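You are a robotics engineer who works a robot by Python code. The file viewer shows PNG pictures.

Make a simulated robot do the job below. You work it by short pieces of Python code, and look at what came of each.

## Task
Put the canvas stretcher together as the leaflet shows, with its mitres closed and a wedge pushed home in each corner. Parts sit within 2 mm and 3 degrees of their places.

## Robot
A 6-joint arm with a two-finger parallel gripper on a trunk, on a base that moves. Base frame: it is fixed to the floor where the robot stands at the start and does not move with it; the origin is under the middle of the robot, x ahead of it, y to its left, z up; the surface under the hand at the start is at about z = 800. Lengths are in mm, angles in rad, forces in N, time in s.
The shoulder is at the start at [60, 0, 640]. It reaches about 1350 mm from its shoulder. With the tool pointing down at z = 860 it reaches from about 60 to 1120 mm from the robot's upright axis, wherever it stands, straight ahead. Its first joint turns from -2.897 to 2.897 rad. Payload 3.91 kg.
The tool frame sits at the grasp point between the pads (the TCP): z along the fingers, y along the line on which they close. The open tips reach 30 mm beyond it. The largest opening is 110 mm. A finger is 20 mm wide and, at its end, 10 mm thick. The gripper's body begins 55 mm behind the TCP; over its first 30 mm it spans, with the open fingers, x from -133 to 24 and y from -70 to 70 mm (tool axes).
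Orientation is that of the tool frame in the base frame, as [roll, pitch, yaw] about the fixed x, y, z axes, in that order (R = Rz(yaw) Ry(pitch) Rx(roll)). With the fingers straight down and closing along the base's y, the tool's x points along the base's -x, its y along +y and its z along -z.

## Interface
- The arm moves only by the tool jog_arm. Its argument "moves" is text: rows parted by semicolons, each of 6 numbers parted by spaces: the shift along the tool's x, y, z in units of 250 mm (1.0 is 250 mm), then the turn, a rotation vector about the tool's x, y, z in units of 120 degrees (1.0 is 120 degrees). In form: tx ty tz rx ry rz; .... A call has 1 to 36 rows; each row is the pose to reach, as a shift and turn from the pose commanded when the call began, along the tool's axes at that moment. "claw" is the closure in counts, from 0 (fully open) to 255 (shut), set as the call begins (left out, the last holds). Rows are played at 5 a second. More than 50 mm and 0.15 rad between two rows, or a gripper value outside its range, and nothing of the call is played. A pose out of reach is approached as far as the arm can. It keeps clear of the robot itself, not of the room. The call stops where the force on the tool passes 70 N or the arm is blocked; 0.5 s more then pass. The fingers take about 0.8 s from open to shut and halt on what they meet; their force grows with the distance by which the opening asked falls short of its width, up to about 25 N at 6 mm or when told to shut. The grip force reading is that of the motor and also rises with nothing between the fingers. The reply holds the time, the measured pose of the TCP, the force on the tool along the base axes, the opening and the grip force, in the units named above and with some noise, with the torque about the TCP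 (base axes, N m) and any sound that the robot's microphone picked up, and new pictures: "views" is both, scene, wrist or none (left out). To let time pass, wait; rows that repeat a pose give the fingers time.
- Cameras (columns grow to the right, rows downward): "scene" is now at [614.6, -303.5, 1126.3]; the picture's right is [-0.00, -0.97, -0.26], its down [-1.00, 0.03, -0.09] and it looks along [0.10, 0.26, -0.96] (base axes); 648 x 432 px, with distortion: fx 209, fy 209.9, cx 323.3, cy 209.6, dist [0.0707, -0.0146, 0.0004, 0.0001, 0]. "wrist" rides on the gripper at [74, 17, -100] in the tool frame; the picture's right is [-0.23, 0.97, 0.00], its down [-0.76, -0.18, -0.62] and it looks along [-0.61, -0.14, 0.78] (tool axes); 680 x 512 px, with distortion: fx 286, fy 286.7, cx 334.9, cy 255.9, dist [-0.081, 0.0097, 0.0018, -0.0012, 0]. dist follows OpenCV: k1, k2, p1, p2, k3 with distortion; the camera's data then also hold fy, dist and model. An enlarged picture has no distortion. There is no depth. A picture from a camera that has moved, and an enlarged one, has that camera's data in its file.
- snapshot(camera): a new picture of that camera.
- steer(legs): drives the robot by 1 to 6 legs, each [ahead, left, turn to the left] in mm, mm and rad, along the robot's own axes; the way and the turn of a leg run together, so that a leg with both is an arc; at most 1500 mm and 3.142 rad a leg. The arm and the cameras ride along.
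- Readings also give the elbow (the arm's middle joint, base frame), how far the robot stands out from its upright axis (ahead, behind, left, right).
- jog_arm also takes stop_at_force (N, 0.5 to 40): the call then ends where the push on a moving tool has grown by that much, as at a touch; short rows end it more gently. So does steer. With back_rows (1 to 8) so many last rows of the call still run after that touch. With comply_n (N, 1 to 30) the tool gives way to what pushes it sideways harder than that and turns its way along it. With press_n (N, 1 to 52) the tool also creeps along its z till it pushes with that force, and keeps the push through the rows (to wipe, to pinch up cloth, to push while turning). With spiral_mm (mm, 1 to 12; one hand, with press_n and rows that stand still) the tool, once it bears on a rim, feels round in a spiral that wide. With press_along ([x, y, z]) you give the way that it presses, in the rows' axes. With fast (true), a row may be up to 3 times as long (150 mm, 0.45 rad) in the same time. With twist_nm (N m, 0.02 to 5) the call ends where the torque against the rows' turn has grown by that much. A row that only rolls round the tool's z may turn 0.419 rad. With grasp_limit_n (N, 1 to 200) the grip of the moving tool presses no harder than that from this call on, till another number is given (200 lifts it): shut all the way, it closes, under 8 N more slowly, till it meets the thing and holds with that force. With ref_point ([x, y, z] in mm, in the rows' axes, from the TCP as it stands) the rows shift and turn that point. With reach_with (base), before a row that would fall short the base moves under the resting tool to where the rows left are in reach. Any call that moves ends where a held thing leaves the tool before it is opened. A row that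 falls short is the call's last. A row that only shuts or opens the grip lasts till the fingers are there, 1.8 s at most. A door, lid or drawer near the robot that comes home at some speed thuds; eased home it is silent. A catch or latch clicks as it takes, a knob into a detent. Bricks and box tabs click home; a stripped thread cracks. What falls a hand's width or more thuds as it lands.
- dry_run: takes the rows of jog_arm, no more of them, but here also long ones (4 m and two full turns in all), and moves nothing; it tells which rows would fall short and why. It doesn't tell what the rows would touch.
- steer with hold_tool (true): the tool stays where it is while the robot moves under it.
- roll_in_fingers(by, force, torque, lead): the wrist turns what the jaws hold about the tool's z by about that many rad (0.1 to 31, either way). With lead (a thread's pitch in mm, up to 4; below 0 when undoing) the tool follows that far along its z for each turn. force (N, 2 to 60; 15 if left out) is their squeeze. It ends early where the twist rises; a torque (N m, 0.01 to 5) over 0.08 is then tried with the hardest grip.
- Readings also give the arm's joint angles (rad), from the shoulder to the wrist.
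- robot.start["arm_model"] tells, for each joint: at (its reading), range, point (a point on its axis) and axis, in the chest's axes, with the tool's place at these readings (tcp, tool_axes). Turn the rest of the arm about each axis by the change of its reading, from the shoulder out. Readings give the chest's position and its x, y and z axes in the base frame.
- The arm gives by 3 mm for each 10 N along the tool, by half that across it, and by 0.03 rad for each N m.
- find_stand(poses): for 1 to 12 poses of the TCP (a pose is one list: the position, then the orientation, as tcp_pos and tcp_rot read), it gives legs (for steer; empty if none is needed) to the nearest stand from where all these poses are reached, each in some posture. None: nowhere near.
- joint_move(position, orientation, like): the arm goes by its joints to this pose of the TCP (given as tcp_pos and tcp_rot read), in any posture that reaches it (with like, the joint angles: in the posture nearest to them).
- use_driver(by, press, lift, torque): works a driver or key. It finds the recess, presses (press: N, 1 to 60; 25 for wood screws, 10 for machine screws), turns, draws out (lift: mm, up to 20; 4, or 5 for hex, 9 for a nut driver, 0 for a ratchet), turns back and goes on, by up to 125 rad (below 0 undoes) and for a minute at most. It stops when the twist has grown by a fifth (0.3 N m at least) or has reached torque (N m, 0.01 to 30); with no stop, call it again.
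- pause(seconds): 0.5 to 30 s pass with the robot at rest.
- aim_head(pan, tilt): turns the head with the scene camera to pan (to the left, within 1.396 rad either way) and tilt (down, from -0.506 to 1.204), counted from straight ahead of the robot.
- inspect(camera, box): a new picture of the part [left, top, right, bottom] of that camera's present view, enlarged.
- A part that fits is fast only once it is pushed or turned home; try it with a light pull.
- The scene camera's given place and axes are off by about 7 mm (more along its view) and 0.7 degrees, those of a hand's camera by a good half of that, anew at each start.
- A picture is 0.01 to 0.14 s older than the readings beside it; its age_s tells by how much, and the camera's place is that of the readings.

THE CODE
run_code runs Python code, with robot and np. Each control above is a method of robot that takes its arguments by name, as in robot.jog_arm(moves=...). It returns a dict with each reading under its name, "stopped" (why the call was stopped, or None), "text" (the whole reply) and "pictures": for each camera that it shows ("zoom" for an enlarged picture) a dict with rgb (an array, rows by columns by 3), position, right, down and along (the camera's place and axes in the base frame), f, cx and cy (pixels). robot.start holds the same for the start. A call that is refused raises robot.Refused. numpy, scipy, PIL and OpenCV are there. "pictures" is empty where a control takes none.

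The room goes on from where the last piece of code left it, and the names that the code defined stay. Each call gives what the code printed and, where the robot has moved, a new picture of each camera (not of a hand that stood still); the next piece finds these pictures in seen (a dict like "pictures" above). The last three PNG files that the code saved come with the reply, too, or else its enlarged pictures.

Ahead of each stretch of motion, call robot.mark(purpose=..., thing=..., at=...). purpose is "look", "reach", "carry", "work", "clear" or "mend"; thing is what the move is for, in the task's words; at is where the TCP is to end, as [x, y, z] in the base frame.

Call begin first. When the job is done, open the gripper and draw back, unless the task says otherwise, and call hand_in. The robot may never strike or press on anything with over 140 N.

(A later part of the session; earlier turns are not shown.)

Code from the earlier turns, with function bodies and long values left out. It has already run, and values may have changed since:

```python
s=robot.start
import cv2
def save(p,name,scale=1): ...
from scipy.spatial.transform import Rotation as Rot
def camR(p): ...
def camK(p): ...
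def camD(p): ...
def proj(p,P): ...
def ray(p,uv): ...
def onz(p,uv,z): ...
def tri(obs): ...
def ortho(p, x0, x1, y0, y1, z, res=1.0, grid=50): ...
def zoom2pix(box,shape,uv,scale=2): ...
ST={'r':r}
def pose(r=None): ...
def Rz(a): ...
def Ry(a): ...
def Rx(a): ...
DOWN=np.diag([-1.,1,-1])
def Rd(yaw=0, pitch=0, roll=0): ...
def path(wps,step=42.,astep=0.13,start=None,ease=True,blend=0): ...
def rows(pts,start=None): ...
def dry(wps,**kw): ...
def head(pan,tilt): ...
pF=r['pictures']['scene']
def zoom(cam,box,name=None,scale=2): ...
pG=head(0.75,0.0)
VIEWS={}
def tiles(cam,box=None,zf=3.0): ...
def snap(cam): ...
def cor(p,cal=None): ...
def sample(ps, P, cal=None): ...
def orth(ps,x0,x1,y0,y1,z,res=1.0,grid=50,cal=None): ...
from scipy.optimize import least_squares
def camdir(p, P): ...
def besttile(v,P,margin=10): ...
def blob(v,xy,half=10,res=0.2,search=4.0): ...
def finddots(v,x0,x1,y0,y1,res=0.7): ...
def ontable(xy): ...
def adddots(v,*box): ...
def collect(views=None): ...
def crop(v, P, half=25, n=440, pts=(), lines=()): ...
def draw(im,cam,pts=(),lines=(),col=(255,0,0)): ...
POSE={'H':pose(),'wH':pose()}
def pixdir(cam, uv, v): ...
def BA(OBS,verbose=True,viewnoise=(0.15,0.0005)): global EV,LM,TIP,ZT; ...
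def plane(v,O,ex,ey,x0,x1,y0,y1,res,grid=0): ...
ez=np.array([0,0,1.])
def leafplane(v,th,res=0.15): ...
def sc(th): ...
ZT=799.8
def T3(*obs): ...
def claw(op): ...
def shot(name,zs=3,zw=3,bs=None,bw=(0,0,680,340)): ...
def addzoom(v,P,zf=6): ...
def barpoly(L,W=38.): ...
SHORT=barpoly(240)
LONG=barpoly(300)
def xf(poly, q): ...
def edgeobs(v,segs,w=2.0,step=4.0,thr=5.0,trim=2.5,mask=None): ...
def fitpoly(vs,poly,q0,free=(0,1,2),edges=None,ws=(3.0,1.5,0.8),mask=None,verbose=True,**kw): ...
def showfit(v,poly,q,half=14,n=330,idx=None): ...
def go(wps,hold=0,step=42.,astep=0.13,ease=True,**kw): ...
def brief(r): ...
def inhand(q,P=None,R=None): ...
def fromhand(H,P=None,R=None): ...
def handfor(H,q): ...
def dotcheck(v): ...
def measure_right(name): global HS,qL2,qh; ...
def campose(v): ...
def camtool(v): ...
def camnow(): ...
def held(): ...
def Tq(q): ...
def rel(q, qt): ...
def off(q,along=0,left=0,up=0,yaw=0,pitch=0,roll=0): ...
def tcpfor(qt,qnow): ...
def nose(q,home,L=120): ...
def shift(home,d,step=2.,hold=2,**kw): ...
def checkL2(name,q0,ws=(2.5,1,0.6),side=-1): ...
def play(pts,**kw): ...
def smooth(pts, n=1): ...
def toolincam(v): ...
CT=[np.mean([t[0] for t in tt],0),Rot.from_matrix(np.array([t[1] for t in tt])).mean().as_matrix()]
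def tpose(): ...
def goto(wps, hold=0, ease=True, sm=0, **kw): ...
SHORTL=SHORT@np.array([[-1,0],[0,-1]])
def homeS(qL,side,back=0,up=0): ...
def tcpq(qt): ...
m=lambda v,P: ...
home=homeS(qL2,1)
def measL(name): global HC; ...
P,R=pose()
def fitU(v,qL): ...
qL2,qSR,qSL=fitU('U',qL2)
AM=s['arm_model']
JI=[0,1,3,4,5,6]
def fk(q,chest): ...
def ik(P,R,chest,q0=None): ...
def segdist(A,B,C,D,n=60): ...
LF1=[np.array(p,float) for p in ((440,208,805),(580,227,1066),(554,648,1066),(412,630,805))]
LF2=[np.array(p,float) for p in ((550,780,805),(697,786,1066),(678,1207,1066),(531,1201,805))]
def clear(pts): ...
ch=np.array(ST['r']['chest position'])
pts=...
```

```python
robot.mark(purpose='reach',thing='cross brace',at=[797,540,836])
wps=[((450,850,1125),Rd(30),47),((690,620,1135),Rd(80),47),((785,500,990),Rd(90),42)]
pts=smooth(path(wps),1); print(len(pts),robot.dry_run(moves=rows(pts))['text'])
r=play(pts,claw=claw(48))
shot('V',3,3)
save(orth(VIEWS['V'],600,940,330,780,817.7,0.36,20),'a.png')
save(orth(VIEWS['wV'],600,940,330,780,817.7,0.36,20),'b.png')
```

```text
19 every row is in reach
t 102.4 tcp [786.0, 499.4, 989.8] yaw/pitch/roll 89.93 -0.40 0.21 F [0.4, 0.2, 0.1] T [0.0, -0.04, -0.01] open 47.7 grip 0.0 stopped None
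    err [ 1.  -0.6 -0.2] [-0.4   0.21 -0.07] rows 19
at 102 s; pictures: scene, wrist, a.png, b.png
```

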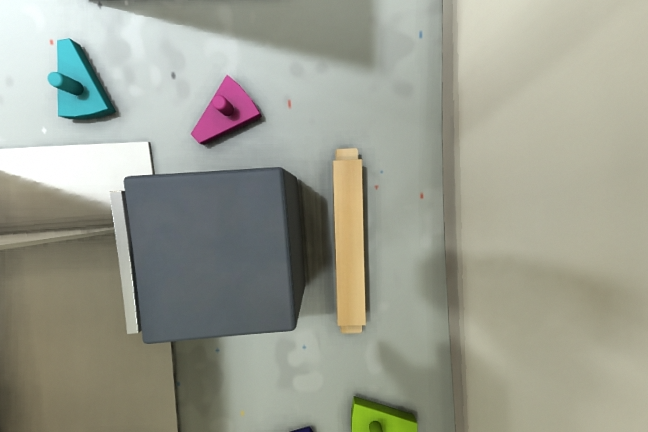

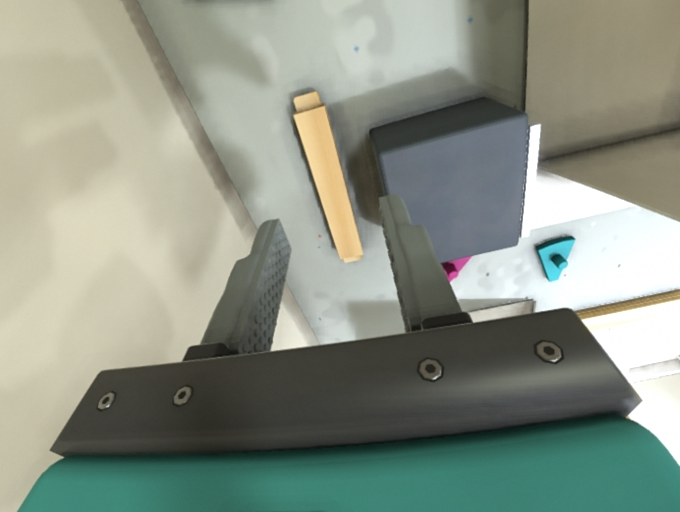

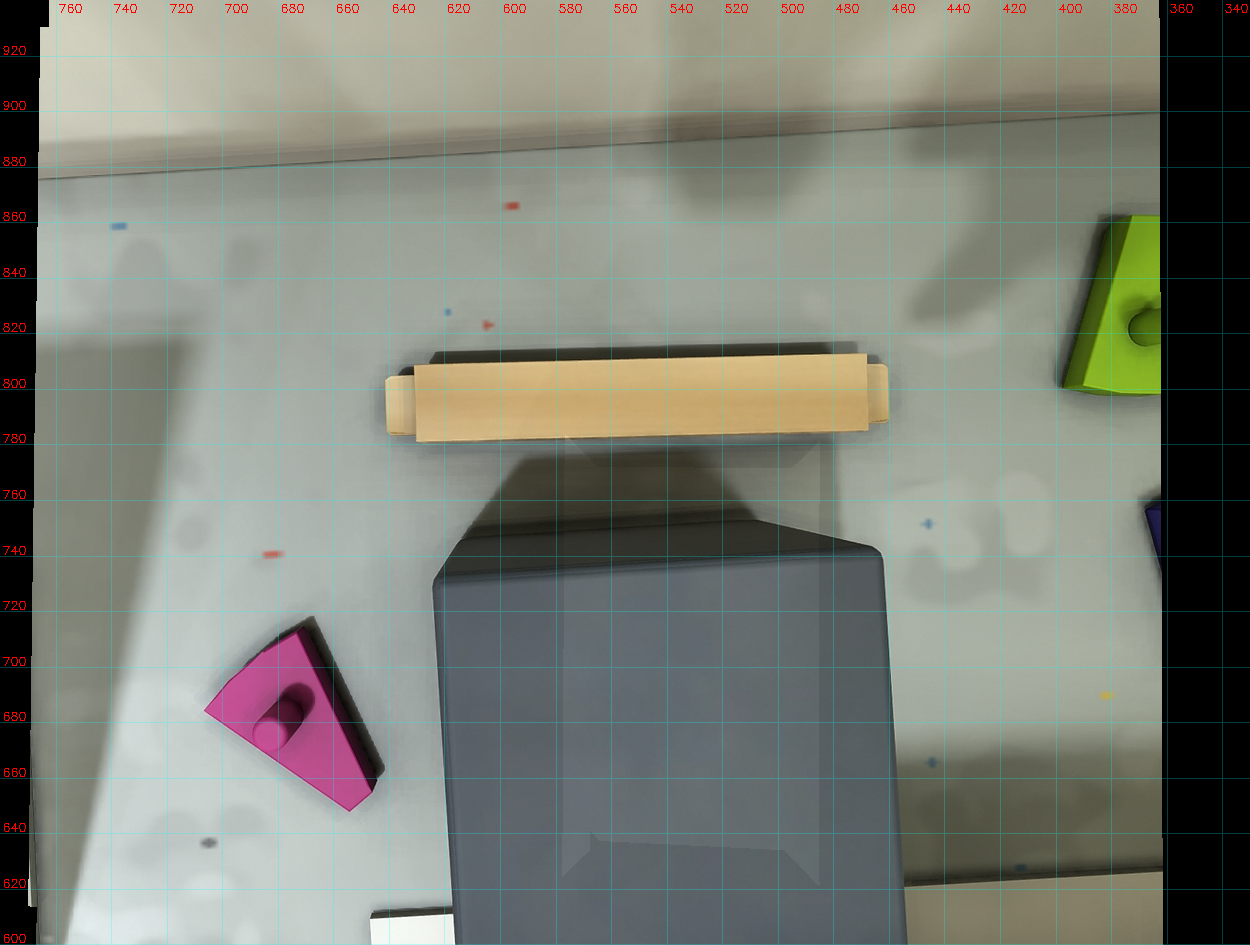

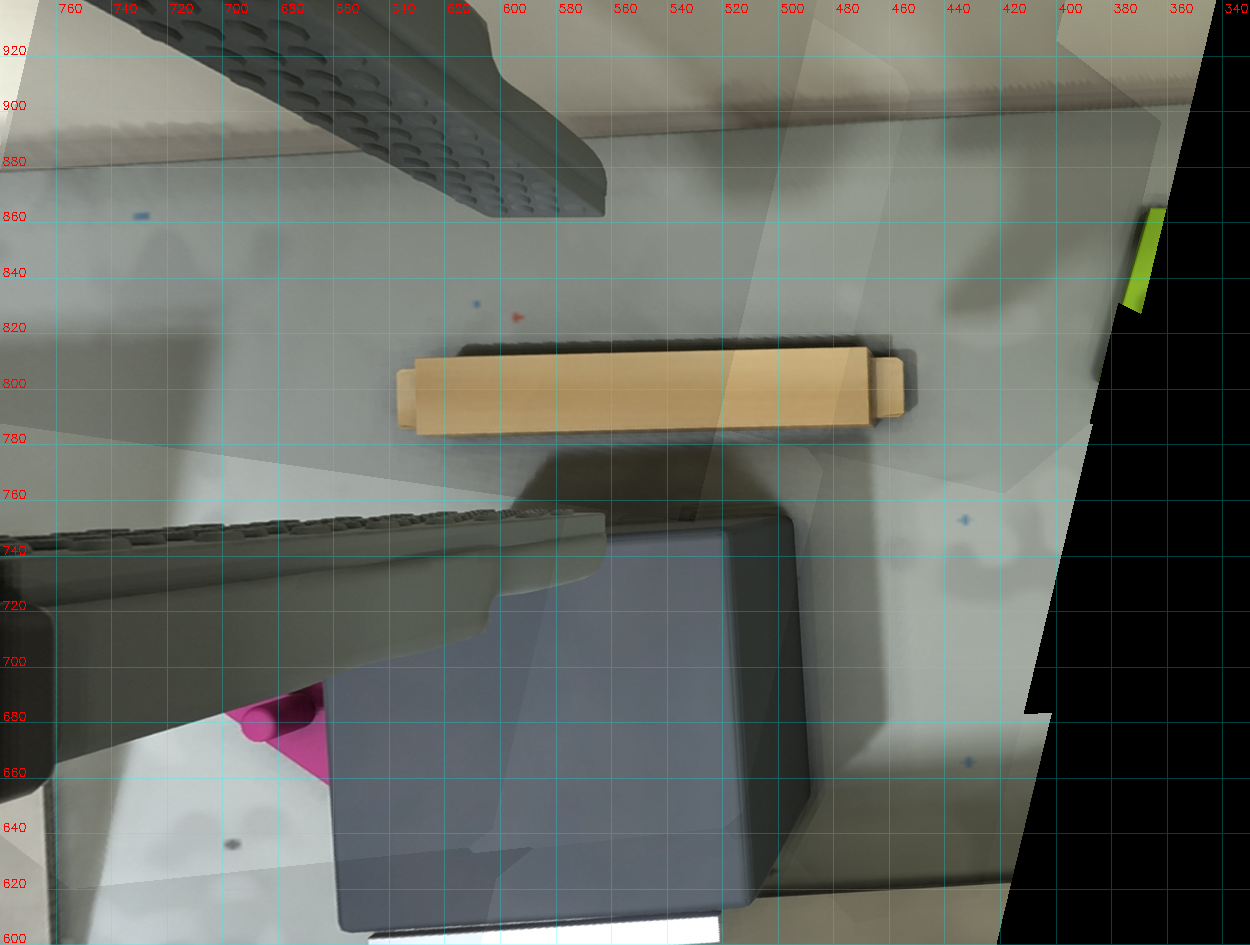

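```python
V0=VIEWS['V'][0]; wV0=VIEWS['wV'][0]
print(T3((V0,(295,330)),(wV0,(384,152))),T3((V0,(145,343)),(wV0,(528,116))),T3((V0,(125,176)),(wV0,(519,244))))
print('box foot',onz(cor(V0),[(304,284),(300,181)],ZT).round(1))
def rect(L,W): return np.array([[-L/2,-W/2],[L/2,-W/2],[L/2,W/2],[-L/2,W/2]])
BR=rect(163.4,28)
qB=fitpoly(['V'],BR,(797,549.3,91.4,817.7),ws=(2,1,0.6),step=2); fitpoly(['V'],BR,qB,free=(0,1,2,3),ws=(0.6,),step=2)
robot.mark(purpose='look',thing='forearm over the leaflet',at=list(pose()[0]))
pA=head(1.39,0.05); pA['cam']='scene'; VIEWS['A']=[pA]; POSE['A']=pose()
pts=fk(ST['r']['joint angles'],np.array(ST['r']['chest position']))[0]; print(pts.round())
im=np.ascontiguousarray(cv2.resize(pA['rgb'],None,fx=2,fy=2,interpolation=cv2.INTER_CUBIC))
for t in np.linspace(-0.5,1,16):
    u=proj(cor(pA),[pts[4]+(pts[5]-pts[4])*t])[0]*2+0.5; cv2.circle(im,(int(u[0]),int(u[1])),3,(255,0,0),-1)
for P in LF1+[pts[3]]:
    u=proj(cor(pA),[P])[0]*2+0.5; cv2.circle(im,(int(u[0]),int(u[1])),4,(0,0,255),1)
save(im,'a.png')
```

```text
(array([749.8, 498.9, 872.6]), array([1.1, 1.1])) (array([646.3, 493.8, 874.5]), array([0.3, 0.3])) (array([635.6, 610.4, 870.9]), array([0.3, 0.3]))
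box foot [[750.1 501.3 799.7]
 [747.1 612.  799.7]]
fit [797.1  548.99  91.45 817.7    0.     0.  ] n 185 | V(0-1):81/0.13 V(1-2):13/0.07 V(2-3):81/0.13 V(3-0):10/0.45
fit [797.21 548.99  91.44 816.65   0.     0.  ] n 185 | V(0-1):81/0.06 V(1-2):13/-0.09 V(2-3):81/0.06 V(3-0):10/-0.11
[1.388, 0.052] []
[[  70.  452.  490.]
 [  70.  452.  640.]
 [ 105.  455.  814.]
 [ 233.  464. 1212.]
 [ 412.  477. 1240.]
 [ 781.  503. 1202.]
 [ 781.  502. 1132.]
 [ 782.  501.  997.]]
at 104 s; pictures: scene, wrist, a.png
```

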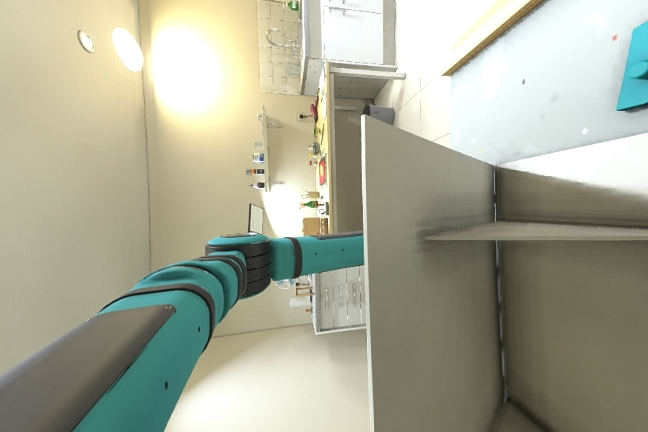

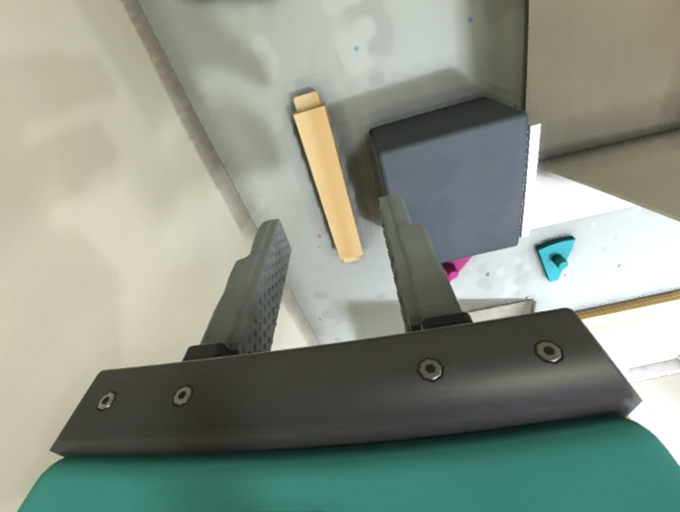

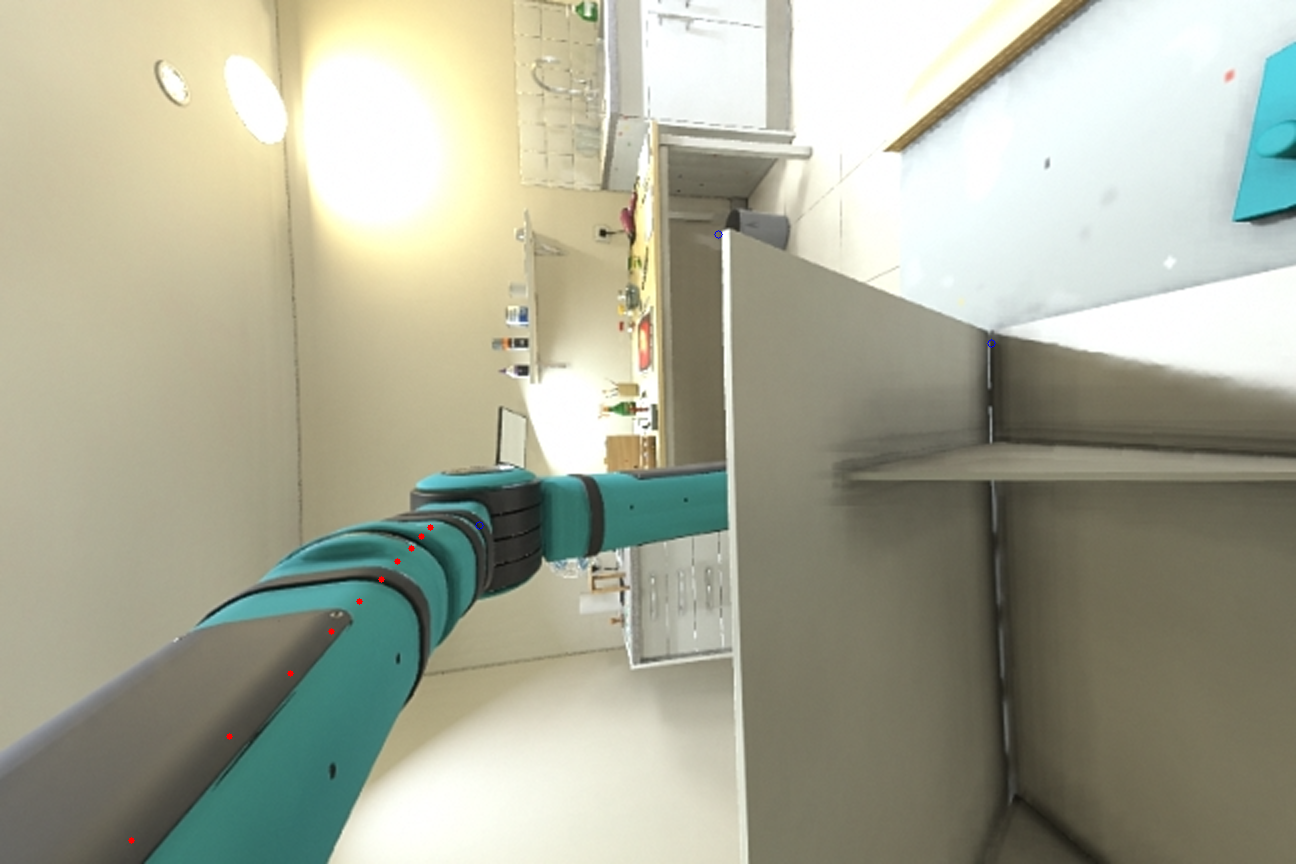

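```python
c=cor(pA); ax=pts[5]-pts[4]; La=np.linalg.norm(ax); ax/=La
for uv in [(330,862),(365,780),(405,705),(430,660),(478,598),(0,750),(100,688),(200,622),(270,570)]:
    d=ray(c,(uv[0]/2-0.25,uv[1]/2-0.25))[0]; n_=np.cross(ax,d); n_/=np.linalg.norm(n_)
    ts=np.linalg.lstsq(np.c_[ax,-d],c['position']-pts[4],rcond=None)[0]
    print(uv,'dist %.1f'%((c['position']-pts[4])@n_),'normal',n_.round(2),'from wrist %.0f'%(La-ts[0]))
print('leaflet top corner',T3((pA,(722/2,230/2)),(pF,(135,188)),(pG,(727/2,207/2))))
d=ray(c,[(722/2,230/2),(726/2,500/2),(734/2,700/2)])
for dd in d:
    # meet the vertical plane of the top edge
    A,B=LF1[2],LF1[1]; nn=np.cross(B-A,ez); t=((A-c['position'])@nn)/(dd@nn); print((c['position']+t*dd).round(1))
q_,p_,e=ik(np.array([797,549,836.]),Rd(91.4),np.array(ST['r']['chest position'])); print(clear(p_),p_.round())
```

```text
(330, 862) dist 46.2 normal [-0.06 -0.42 -0.91] from wrist 223
(365, 780) dist 45.5 normal [-0.06 -0.42 -0.9 ] from wrist 252
(405, 705) dist 47.5 normal [-0.07 -0.41 -0.91] from wrist 291
(430, 660) dist 49.7 normal [-0.07 -0.39 -0.92] from wrist 326
(478, 598) dist 63.6 normal [-0.08 -0.29 -0.95] from wrist 398
(0, 750) dist -36.2 normal [ 0.01 -0.86 -0.52] from wrist 217
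(100, 688) dist -36.1 normal [ 0.01 -0.86 -0.52] from wrist 242
(200, 622) dist -37.6 normal [ 0.01 -0.86 -0.51] from wrist 280
(270, 570) dist -41.7 normal [ 0.01 -0.88 -0.48] from wrist 325
leaflet top corner (array([ 554.7,  648.8, 1065.1]), array([0.2, 0.8, 0.9]))
[ 553.9  649.3 1064.8]
[ 559.3  562.3 1065.4]
[ 563.2  499.5 1065.1]
[63, 311, 248, 503] [[  70.  452.  490.]
 [  70.  452.  640.]
 [ 118.  459.  811.]
 [ 275.  480. 1197.]
 [ 453.  504. 1177.]
 [ 797.  549. 1041.]
 [ 797.  549.  971.]
 [ 797.  549.  836.]]
at 104 s; pictures: none, as the robot has not moved
```

```python
P,R=POSE['wV']
im=plane('wV',P+R@[10,0,0],R[:,1],-R[:,2],-75,75,-35,70,0.12,10); save(im,'a.png')
```

```text
at 104 s; pictures: a.png
```

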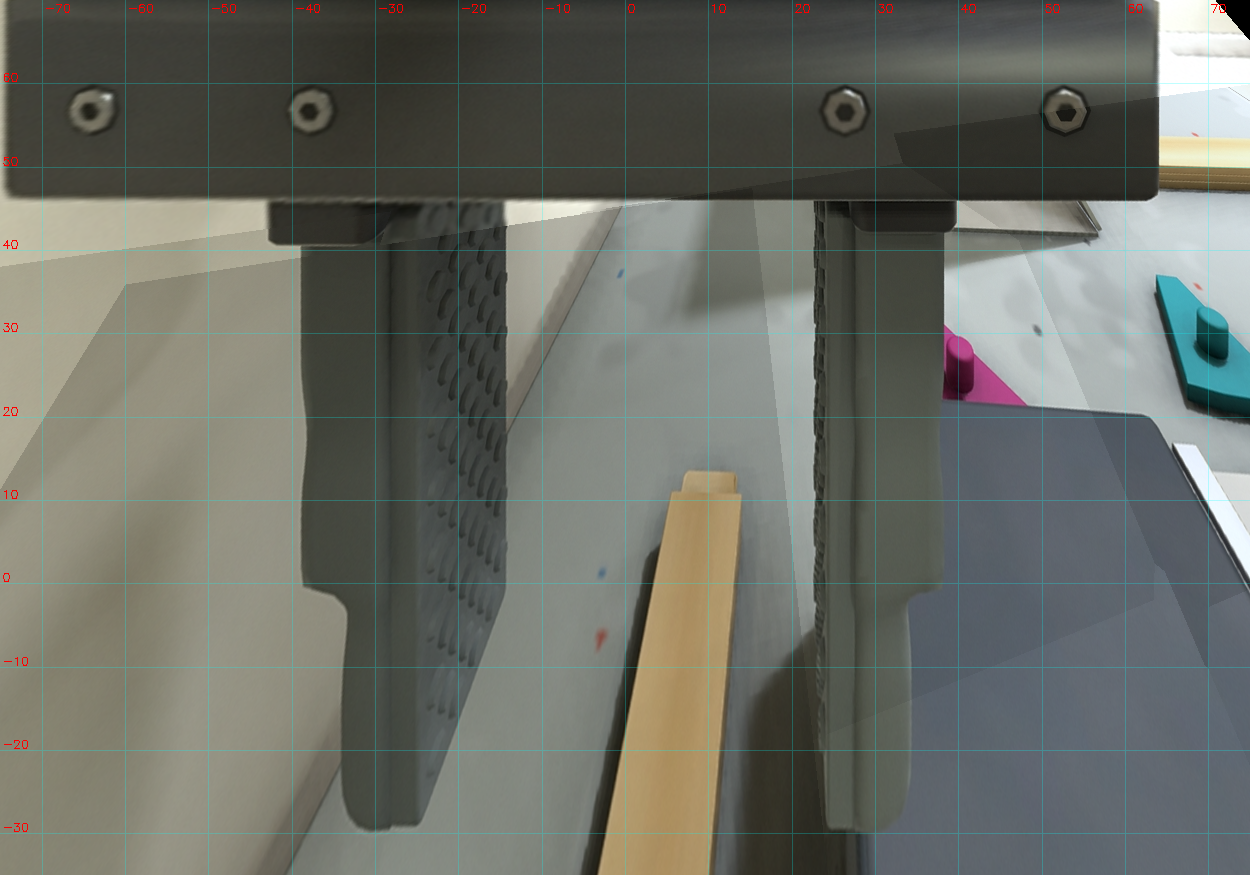

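```python
head(0.0,0.05)
robot.mark(purpose='reach',thing='cross brace',at=[797,549,835])
G=np.array([qB[0]+0.3,qB[1],835.]); Rg=Rd(qB[2])
r=goto([(G+[0,-3,75],Rg,35),(G+ez*22,Rg,25)],hold=1,claw=claw(44))
shot('W',3,0,bs=[216,0,500,432]); print(camtool('W'))
qB=fitpoly(['W'],BR,qB,edges=[(0,1),(1,2),(2,3)],ws=(2,1,0.6),step=2); fitpoly(['W'],BR,qB,edges=[(0,1),(1,2),(2,3)],free=(0,1,2,3),ws=(0.6,),step=2)
```

```text
[0.0, 0.052] []
t 108.1 tcp [797.0, 552.0, 859.3] yaw/pitch/roll 91.13 0.17 -0.15 F [-0.1, -1.5, -1.1] T [0.01, 0.01, -0.01] open 43.8 grip 0.0 stopped None
    true [796.67 551.17 857.73] err [-0.73  2.19  0.73] [ 0.17 -0.27 -0.31] rows 8
(array([-104.12,    0.27,  -29.19]), array([ -2.93,   0.05, -90.03]))
fit [797.13 549.01  91.43 817.7    0.     0.  ] n 78 | W(0-1):32/0.06 W(1-2):14/-0.00 W(2-3):32/0.27
fit [797.39 548.81  91.44 816.82   0.     0.  ] n 78 | W(0-1):32/-0.00 W(1-2):14/-0.00 W(2-3):32/-0.00
at 108 s; pictures: scene, wrist, 507_zoom.png, 508_zoom.png, 509_zoom.png
```

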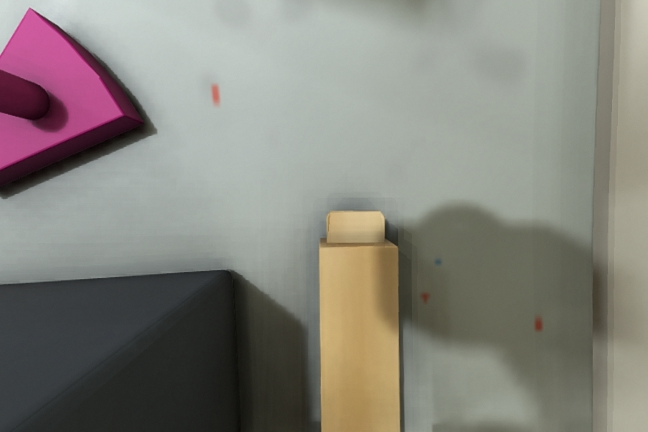

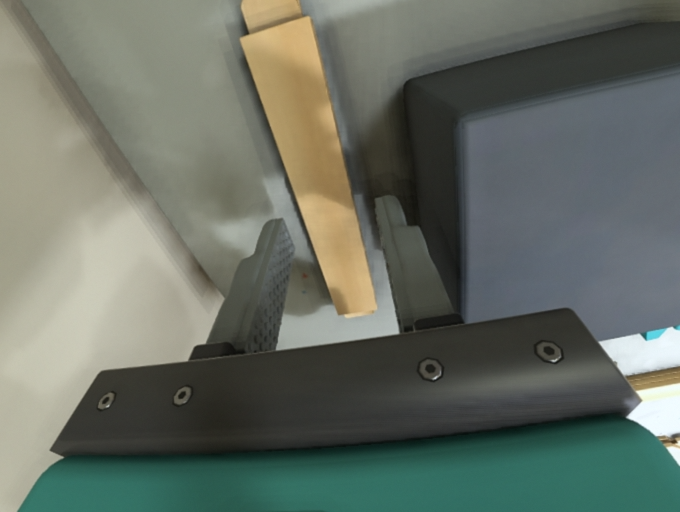

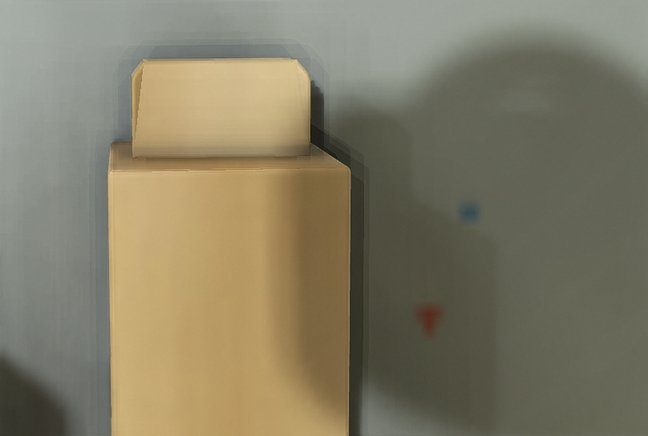

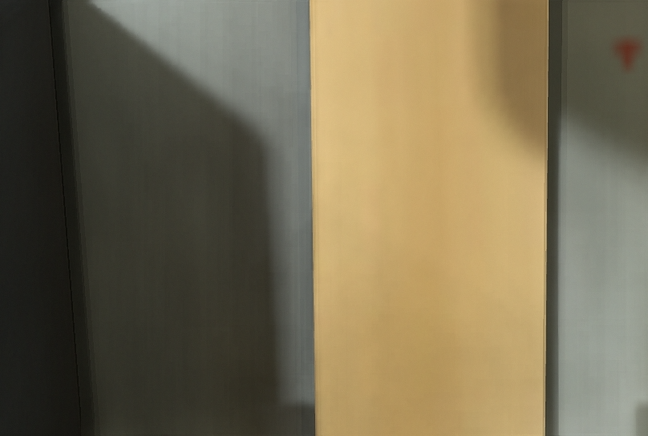

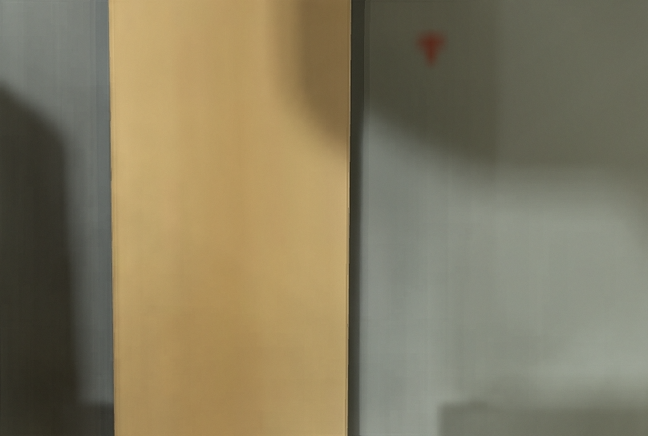

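```python
G=np.array([797.3,549.,834.5]); Rg=Rd(91.43)
r=goto([(G,Rg,8)],hold=1,ease=True)
P,R=pose(); r=play([(P,R)]*5,claw=255)
shot('W',3,0,bs=[216,100,500,432])
qB=fitpoly(['W'],BR,qB,edges=[(0,1),(1,2),(2,3)],ws=(2,1,0.6),step=2); qz=fitpoly(['W'],BR,qB,edges=[(0,1),(1,2),(2,3)],free=(0,1,2,3),ws=(0.6,),step=2)
print(camtool('W'))
save(orth(VIEWS['W'],770,825,590,660,811.3,0.06,5),'a.png')
```

```text
t 109.8 tcp [797.2, 547.8, 833.9] yaw/pitch/roll 91.65 0.17 0.49 F [0.1, 0.1, -0.3] T [0.02, -0.01, -0.01] open 43.8 grip 0.1 stopped None
    true [796.65 548.16 834.31] err [-0.65 -0.84 -0.19] [0.12 0.35 0.15] rows 6
t 111.2 tcp [796.6, 548.9, 834.8] yaw/pitch/roll 91.65 0.17 0.49 F [0.8, 0.4, 0.9] T [-0.03, -0.04, -0.01] open 27.1 grip 24.7 stopped None
    ['mean force: [0.09, 0.01, 0.82]']
    err [-0.6  1.1  0.9] [0. 0. 0.] rows 5
fit [794.94 548.97  91.66 817.7    0.     0.  ] n 53 | W(0-1):20/0.18 W(1-2):13/-0.01 W(2-3):20/0.08
fit [794.84 548.81  91.53 817.18   0.     0.  ] n 53 | W(0-1):20/-0.02 W(1-2):13/0.01 W(2-3):20/-0.00
(array([-104.82,   -0.15,  -30.79]), array([ -2.97,   0.06, -89.95]))
at 111 s; pictures: scene, wrist, a.png
```

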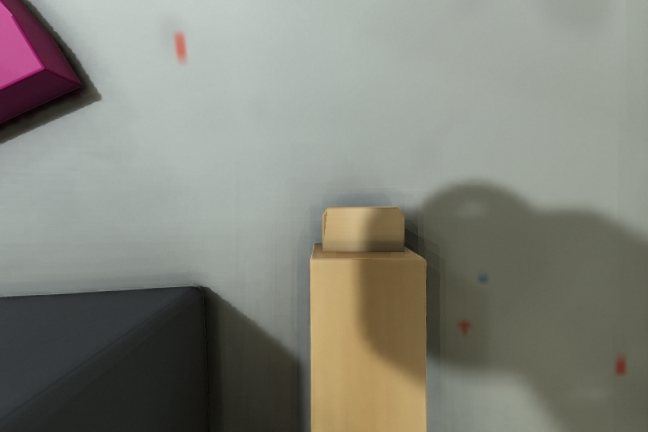

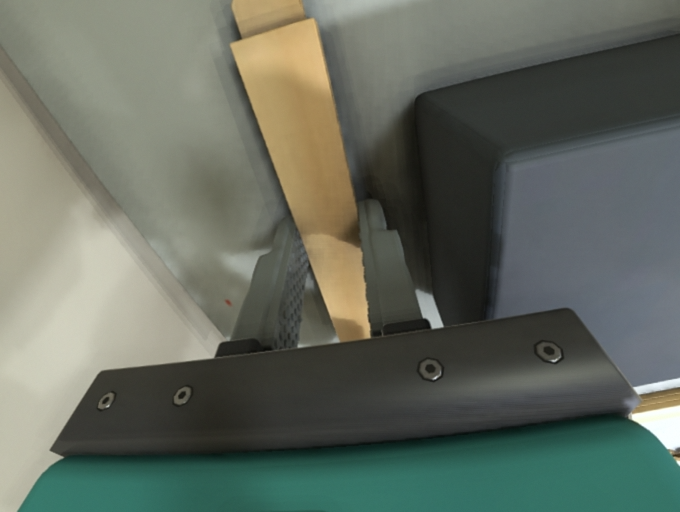

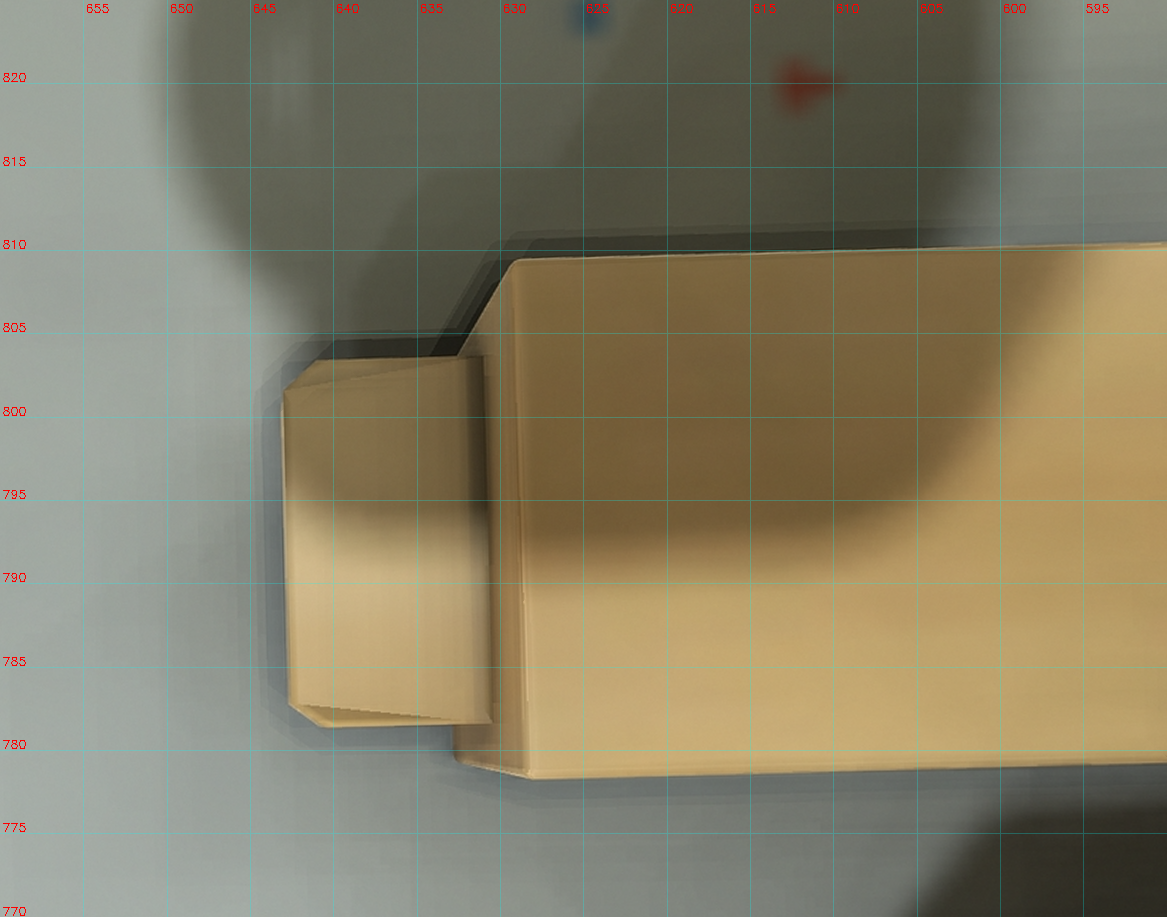

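```python
BR=rect(163.6,27.75)
Pt_,Rt_=tpose(); e=Rot.from_matrix(Rt_@DOWN.T).as_euler('ZYX',degrees=True); print('true tool',Pt_.round(2),e.round(2))
qh=fitpoly(['W'],BR,(794.9,548.9,91.55,817.7,0,e[2]),edges=[(0,1),(1,2),(2,3)],ws=(1,0.6),step=2)
HC=inhand(qh,*campose('W')); print((CT[1].T@(HC[0]-CT[0])).round(2))
qL2=np.array([522.45,979.65,92.52,817.7,0,0])
def homeB(qL,back=0,up=0):
    c=xf([[0,101+back]],qL)[0]; return np.array([c[0],c[1],qL[2]-90,qL[3]+up,0,0])
home=homeB(qL2); Pt,Rt=tcpq(off(home,-22,0,30))
robot.mark(purpose='carry',thing='cross brace',at=list(tcpq(home)[0].round(1)))
wps=[(Pt_+[1,0,40],Rt_,18),((797,548,1000),Rt_,45),((720,600,1140),Rd(80),47),((470,860,1140),Rd(30),47),((405,965,1000),Rd(6),47),(Pt,Rt,35)]
pts=path(wps); print(len(pts),robot.dry_run(moves=rows(pts))['text'])
r=goto(wps,sm=1,hold=1)
def measB(name,fitL=True):
    global HC
    shot(name,3,0,bs=[110,0,540,432])
    q=fitpoly([name],BR,fromhand(HC,*campose(name)),free=(0,1,2,3),edges=[(0,1),(1,2),(2,3)],ws=(1.5,0.6),step=2,verbose=False)
    print('slip',rel(q,fromhand(HC,*campose(name)))); HC=inhand(q,*campose(name)); print('rel',rel(q,home),'nose',nose(q,home,94)); return q
q=measB('X')
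ex=-Tq(home)[1][:,1]; O=xf([[0,19]],qL2)[0]; O[2]=ZT
save(plane('X',O,ex,(0,0,1),-30,30,-3,21,0.05,5),'a.png')
```

```text
true tool [796.53 548.76 834.92] [91.57 -0.12  0.35]
fit [794.74 548.87  91.51 817.7    0.     0.35] n 53 | W(0-1):20/-0.01 W(1-2):13/-0.01 W(2-3):20/0.00
[-0.13  1.68 17.23]
26 every row is in reach
t 117.0 tcp [397.9, 972.0, 862.4] yaw/pitch/roll 2.96 -0.11 0.15 F [-0.4, 1.0, -0.9] T [0.03, 0.0, -0.02] open 27.1 grip 24.4 stopped None
    true [398.13 971.61 862.66] err [-1.36 -0.95 -2.27] [-0.15  0.23  0.3 ] rows 27
slip [ 0.05 -1.15  0.06 -0.02 -0.    0.  ]
rel [-23.42  -2.08  27.78   0.28  -0.24  -0.14] nose [-23.42  -1.62  27.39]
at 117 s; pictures: scene, wrist, a.png
```

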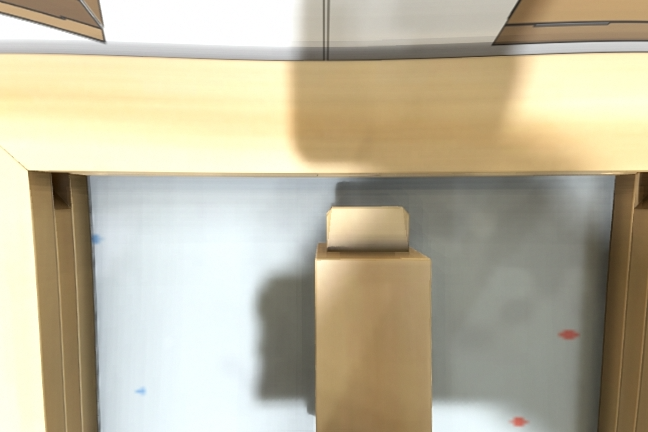

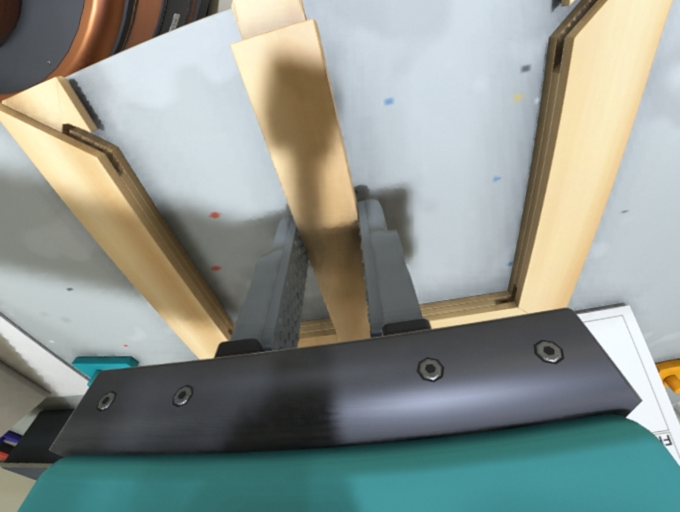

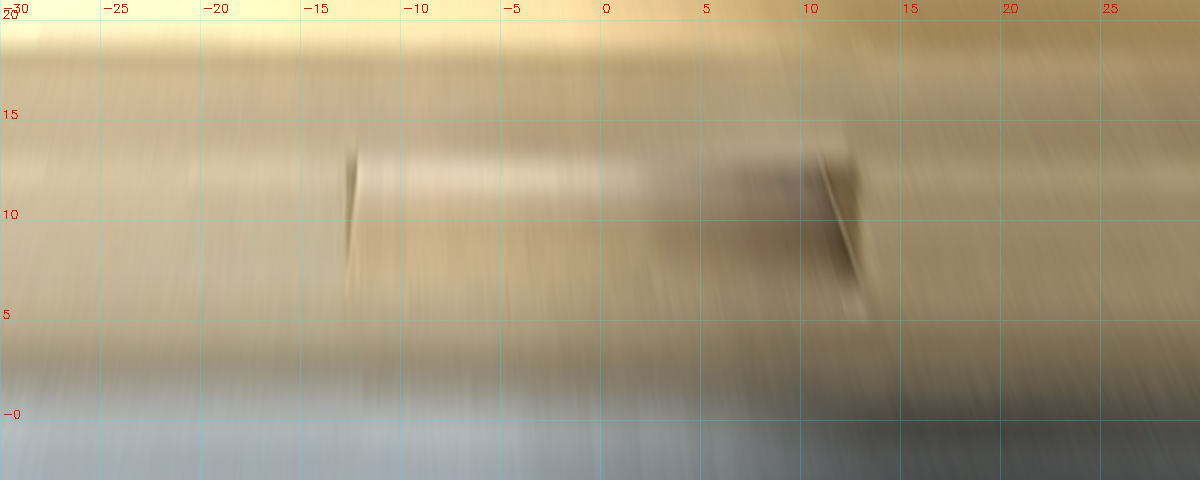

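```python
Pt,Rt=tcpq(off(home,-16,0,1.0))
r=goto([(Pt,Rt,9)],hold=2)
q=measB('X')
save(plane('X',O,ex,(0,0,1),-30,30,-3,21,0.05,5),'a.png')
```

```text
t 118.9 tcp [406.0, 974.2, 836.4] yaw/pitch/roll 2.38 0.52 -0.15 F [0.5, 0.0, -1.2] T [0.05, -0.03, 0.02] open 27.1 grip 25.5 stopped None
    ['mean force: [0.32, -0.02, -0.36]']
    true [406.42 973.7  835.87] err [ 1.05 -0.27 -0.  ] [-0.19 -0.2  -0.22] rows 7
slip [ 0.04 -0.02  0.    0.02  0.    0.  ]
rel [-14.87  -0.41   1.    -0.2    0.19  -0.2 ] nose [-14.87  -0.74   1.31]
at 119 s; pictures: scene, wrist, a.png
```

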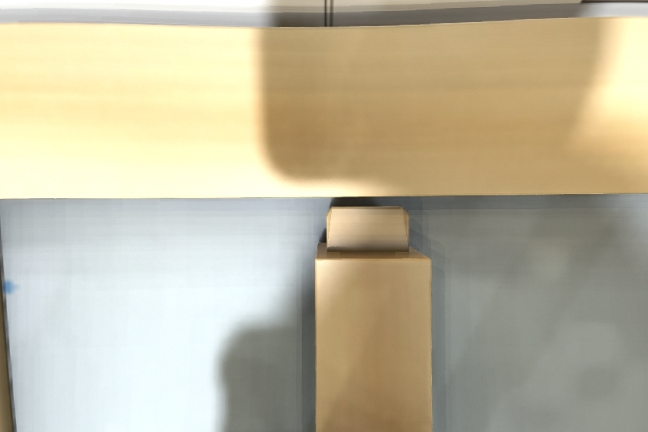

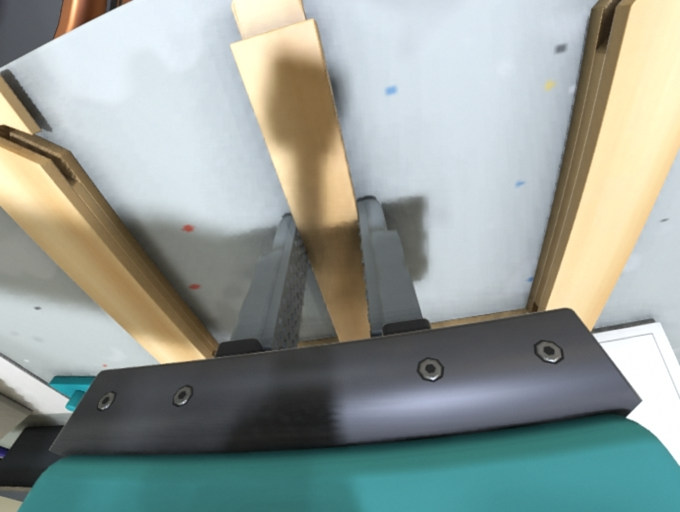

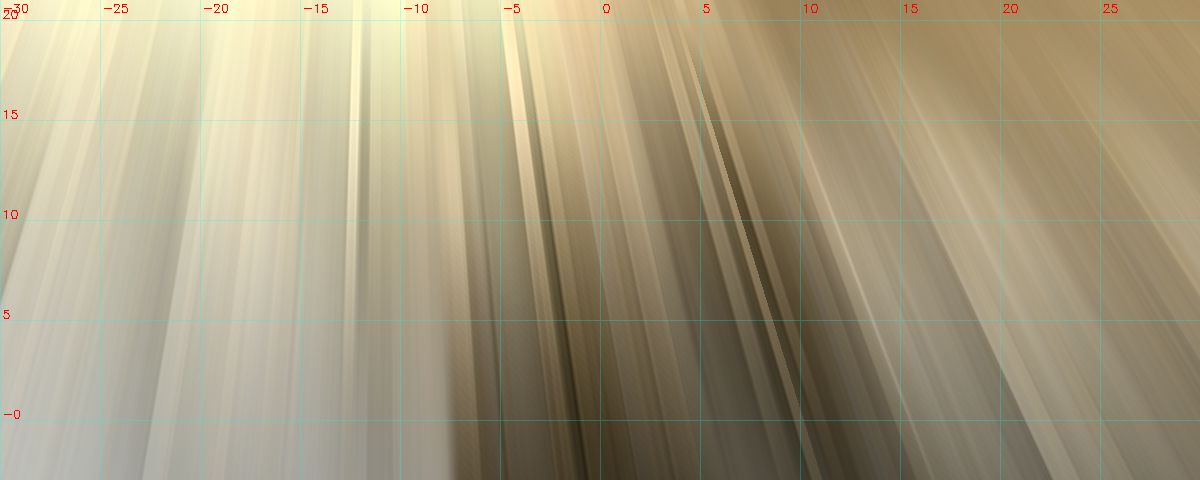

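```python
robot.mark(purpose='work',thing='cross brace into the long bar',at=list(tcpq(home)[0].round(1)))
r=shift(home,[1.0,0.7,-1.5],2.0,hold=3)
q=held(); n_=nose(q,home,94); print('rel',rel(q,home),'nose',n_)
if abs(n_[2])<0.35 and abs(n_[1])<0.6:
    r=shift(home,[-n_[0]-6,-0.1-n_[1],0],2.0,stop_at_force=5)
    q=measB('X')
    qq=fitpoly(['X'],LONG,qL2,edges=[(0,1),(2,3)],free=(0,2),ws=(2,0.8),step=2,mask=lambda v,P:abs(P[1]-979)>18); print('L2 moved',rel(qq,qL2))
```

```text
t 119.8 tcp [407.8, 973.7, 835.5] yaw/pitch/roll 2.38 0.52 -0.15 F [0.0, 0.5, -0.1] T [-0.01, 0.01, 0.02] open 27.1 grip 25.2 stopped None
    ['mean force: [0.15, 0.06, -0.68]']
    err [ 0.83 -1.24  0.6 ] [0. 0. 0.] rows 4
rel [-14.09  -0.84   0.7   -0.19   0.19  -0.2 ] nose [-14.09  -1.15   1.01]
at 120 s; pictures: scene, wrist
```

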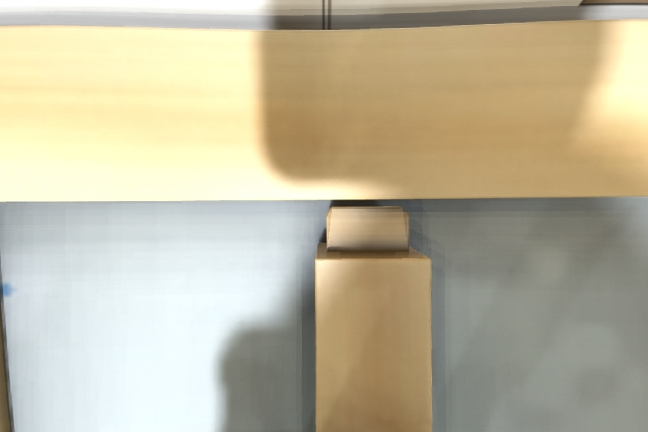

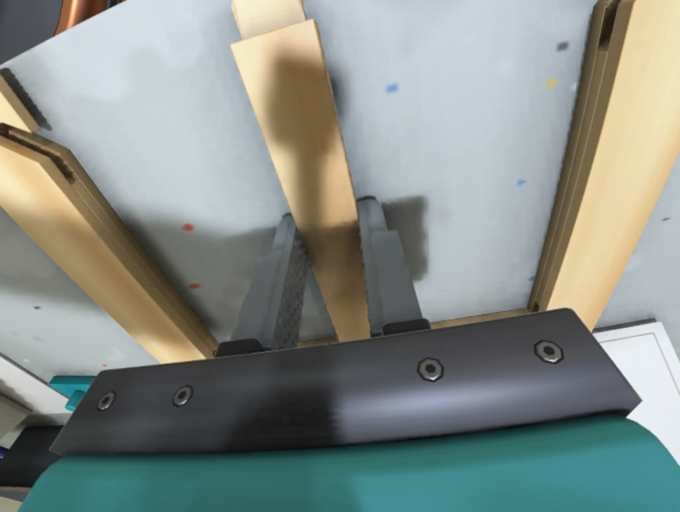

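```python
r=shift(home,[0.3,1.0,-1.0],2.0,hold=3)
q=held(); n_=nose(q,home,94); print('rel',rel(q,home),'nose',n_)
if abs(n_[2])<0.35 and abs(n_[1])<0.7:
    r=shift(home,[-n_[0]-6,(-0.1-n_[1])*0.7,0],2.0,stop_at_force=5)
    q=measB('X')
    qq=fitpoly(['X'],LONG,qL2,edges=[(0,1),(2,3)],free=(0,2),ws=(2,0.8),step=2,mask=lambda v,P:abs(P[1]-979)>18); print('L2 moved',rel(qq,qL2))
```

```text
t 120.7 tcp [406.7, 973.9, 834.7] yaw/pitch/roll 2.44 0.23 0.03 F [-0.2, -1.4, 1.9] T [0.0, 0.13, 0.07] open 27.1 grip 24.8 stopped None
    ['mean force: [0.38, -0.36, 2.17]']
    err [-1.36 -0.81  0.2 ] [0.17 0.29 0.06] rows 4
rel [-14.3   -0.17   0.12  -0.16   0.02  -0.15] nose [-14.3   -0.43   0.15]
t 122.3 tcp [416.1, 974.7, 835.5] yaw/pitch/roll 2.44 0.23 0.03 F [-0.7, 0.4, 1.7] T [0.01, 0.12, 0.02] open 27.1 grip 24.8 stopped None
    ['mean force: [-0.55, 0.21, 0.57]']
    err [1.12 0.2  0.8 ] [ 0. -0. -0.] rows 7
slip [ 0.02 -0.02 -0.02  0.04  0.    0.  ]
rel [-5.91  1.1   0.07 -0.15  0.03 -0.14] nose [-5.91  0.85  0.12]
fit [522.84 979.65  92.6  817.7    0.     0.  ] n 105 | X(0-1):51/0.04 X(2-3):54/0.04
L2 moved [-0.02 -0.39  0.    0.08 -0.    0.  ]
at 122 s; pictures: scene, wrist, 579_zoom.png, 580_zoom.png, 581_zoom.png
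```

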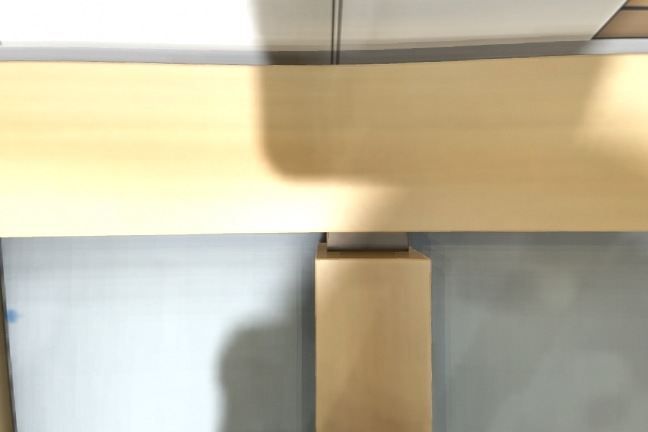

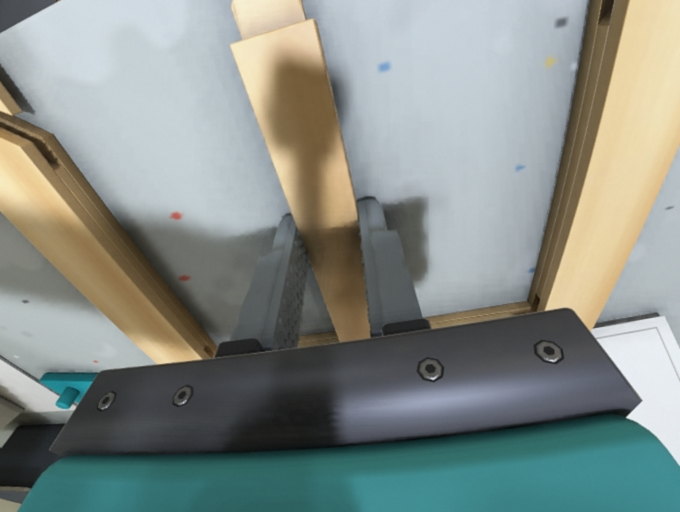

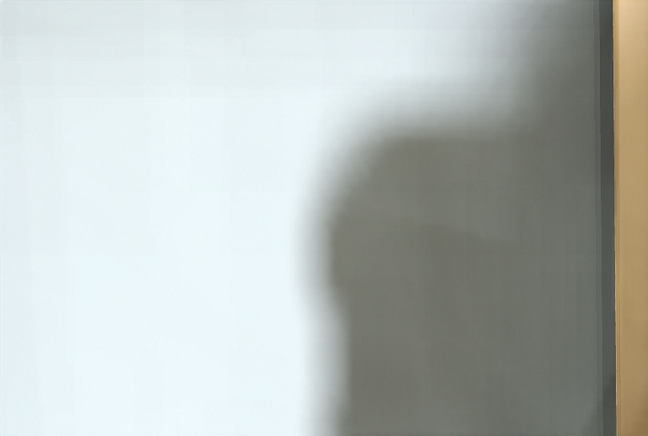

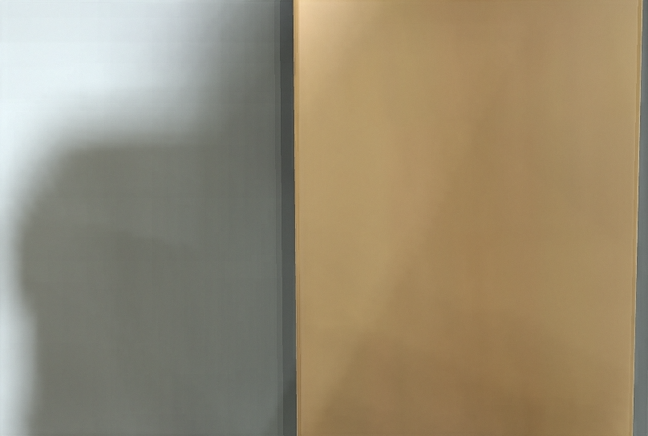

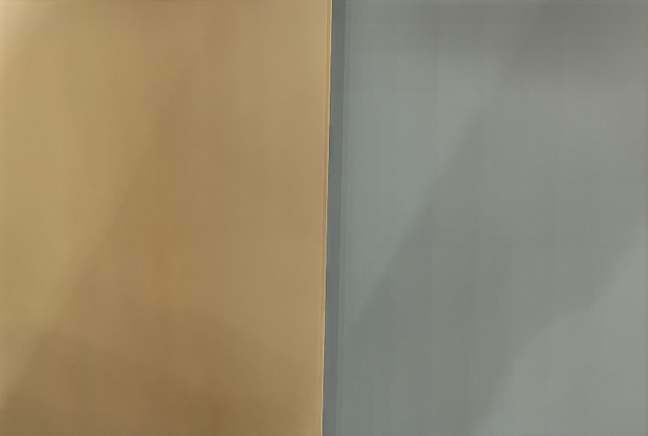

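```python
r=shift(home,[5.9,-0.8,0.05],1.5,hold=3)
q=measB('X')
qq=fitpoly(['X'],LONG,qL2,edges=[(0,1),(2,3)],free=(0,2),ws=(2,0.8),step=2,mask=lambda v,P:abs(P[1]-979)>18); print('L2 moved',rel(qq,qL2),'brace in L2',rel(q,homeB(qq)))
save(orth(VIEWS['X'],460,560,910,1050,817.7,0.12,10),'a.png')
```

```text
t 123.8 tcp [421.2, 975.3, 834.8] yaw/pitch/roll 2.44 0.23 0.03 F [-1.4, -0.1, 1.6] T [0.0, 0.07, 0.02] open 27.1 grip 25.6 stopped None
    ['mean force: [-0.95, 0.22, 1.46]']
    err [-0.83  1.14 -0.75] [ 0. -0. -0.] rows 7
slip [ 0.22  0.01 -0.01 -0.   -0.   -0.  ]
rel [ 0.78  0.    0.04 -0.14  0.04 -0.14] nose [ 0.78 -0.23  0.11]
fit [523.02 979.65  92.55 817.7    0.     0.  ] n 90 | X(0-1):35/-0.04 X(2-3):55/-0.01
L2 moved [-0.03 -0.57  0.    0.03 -0.    0.  ] brace in L2 [ 0.21  0.09  0.04 -0.17  0.04 -0.14]
at 124 s; pictures: scene, wrist, a.png
```

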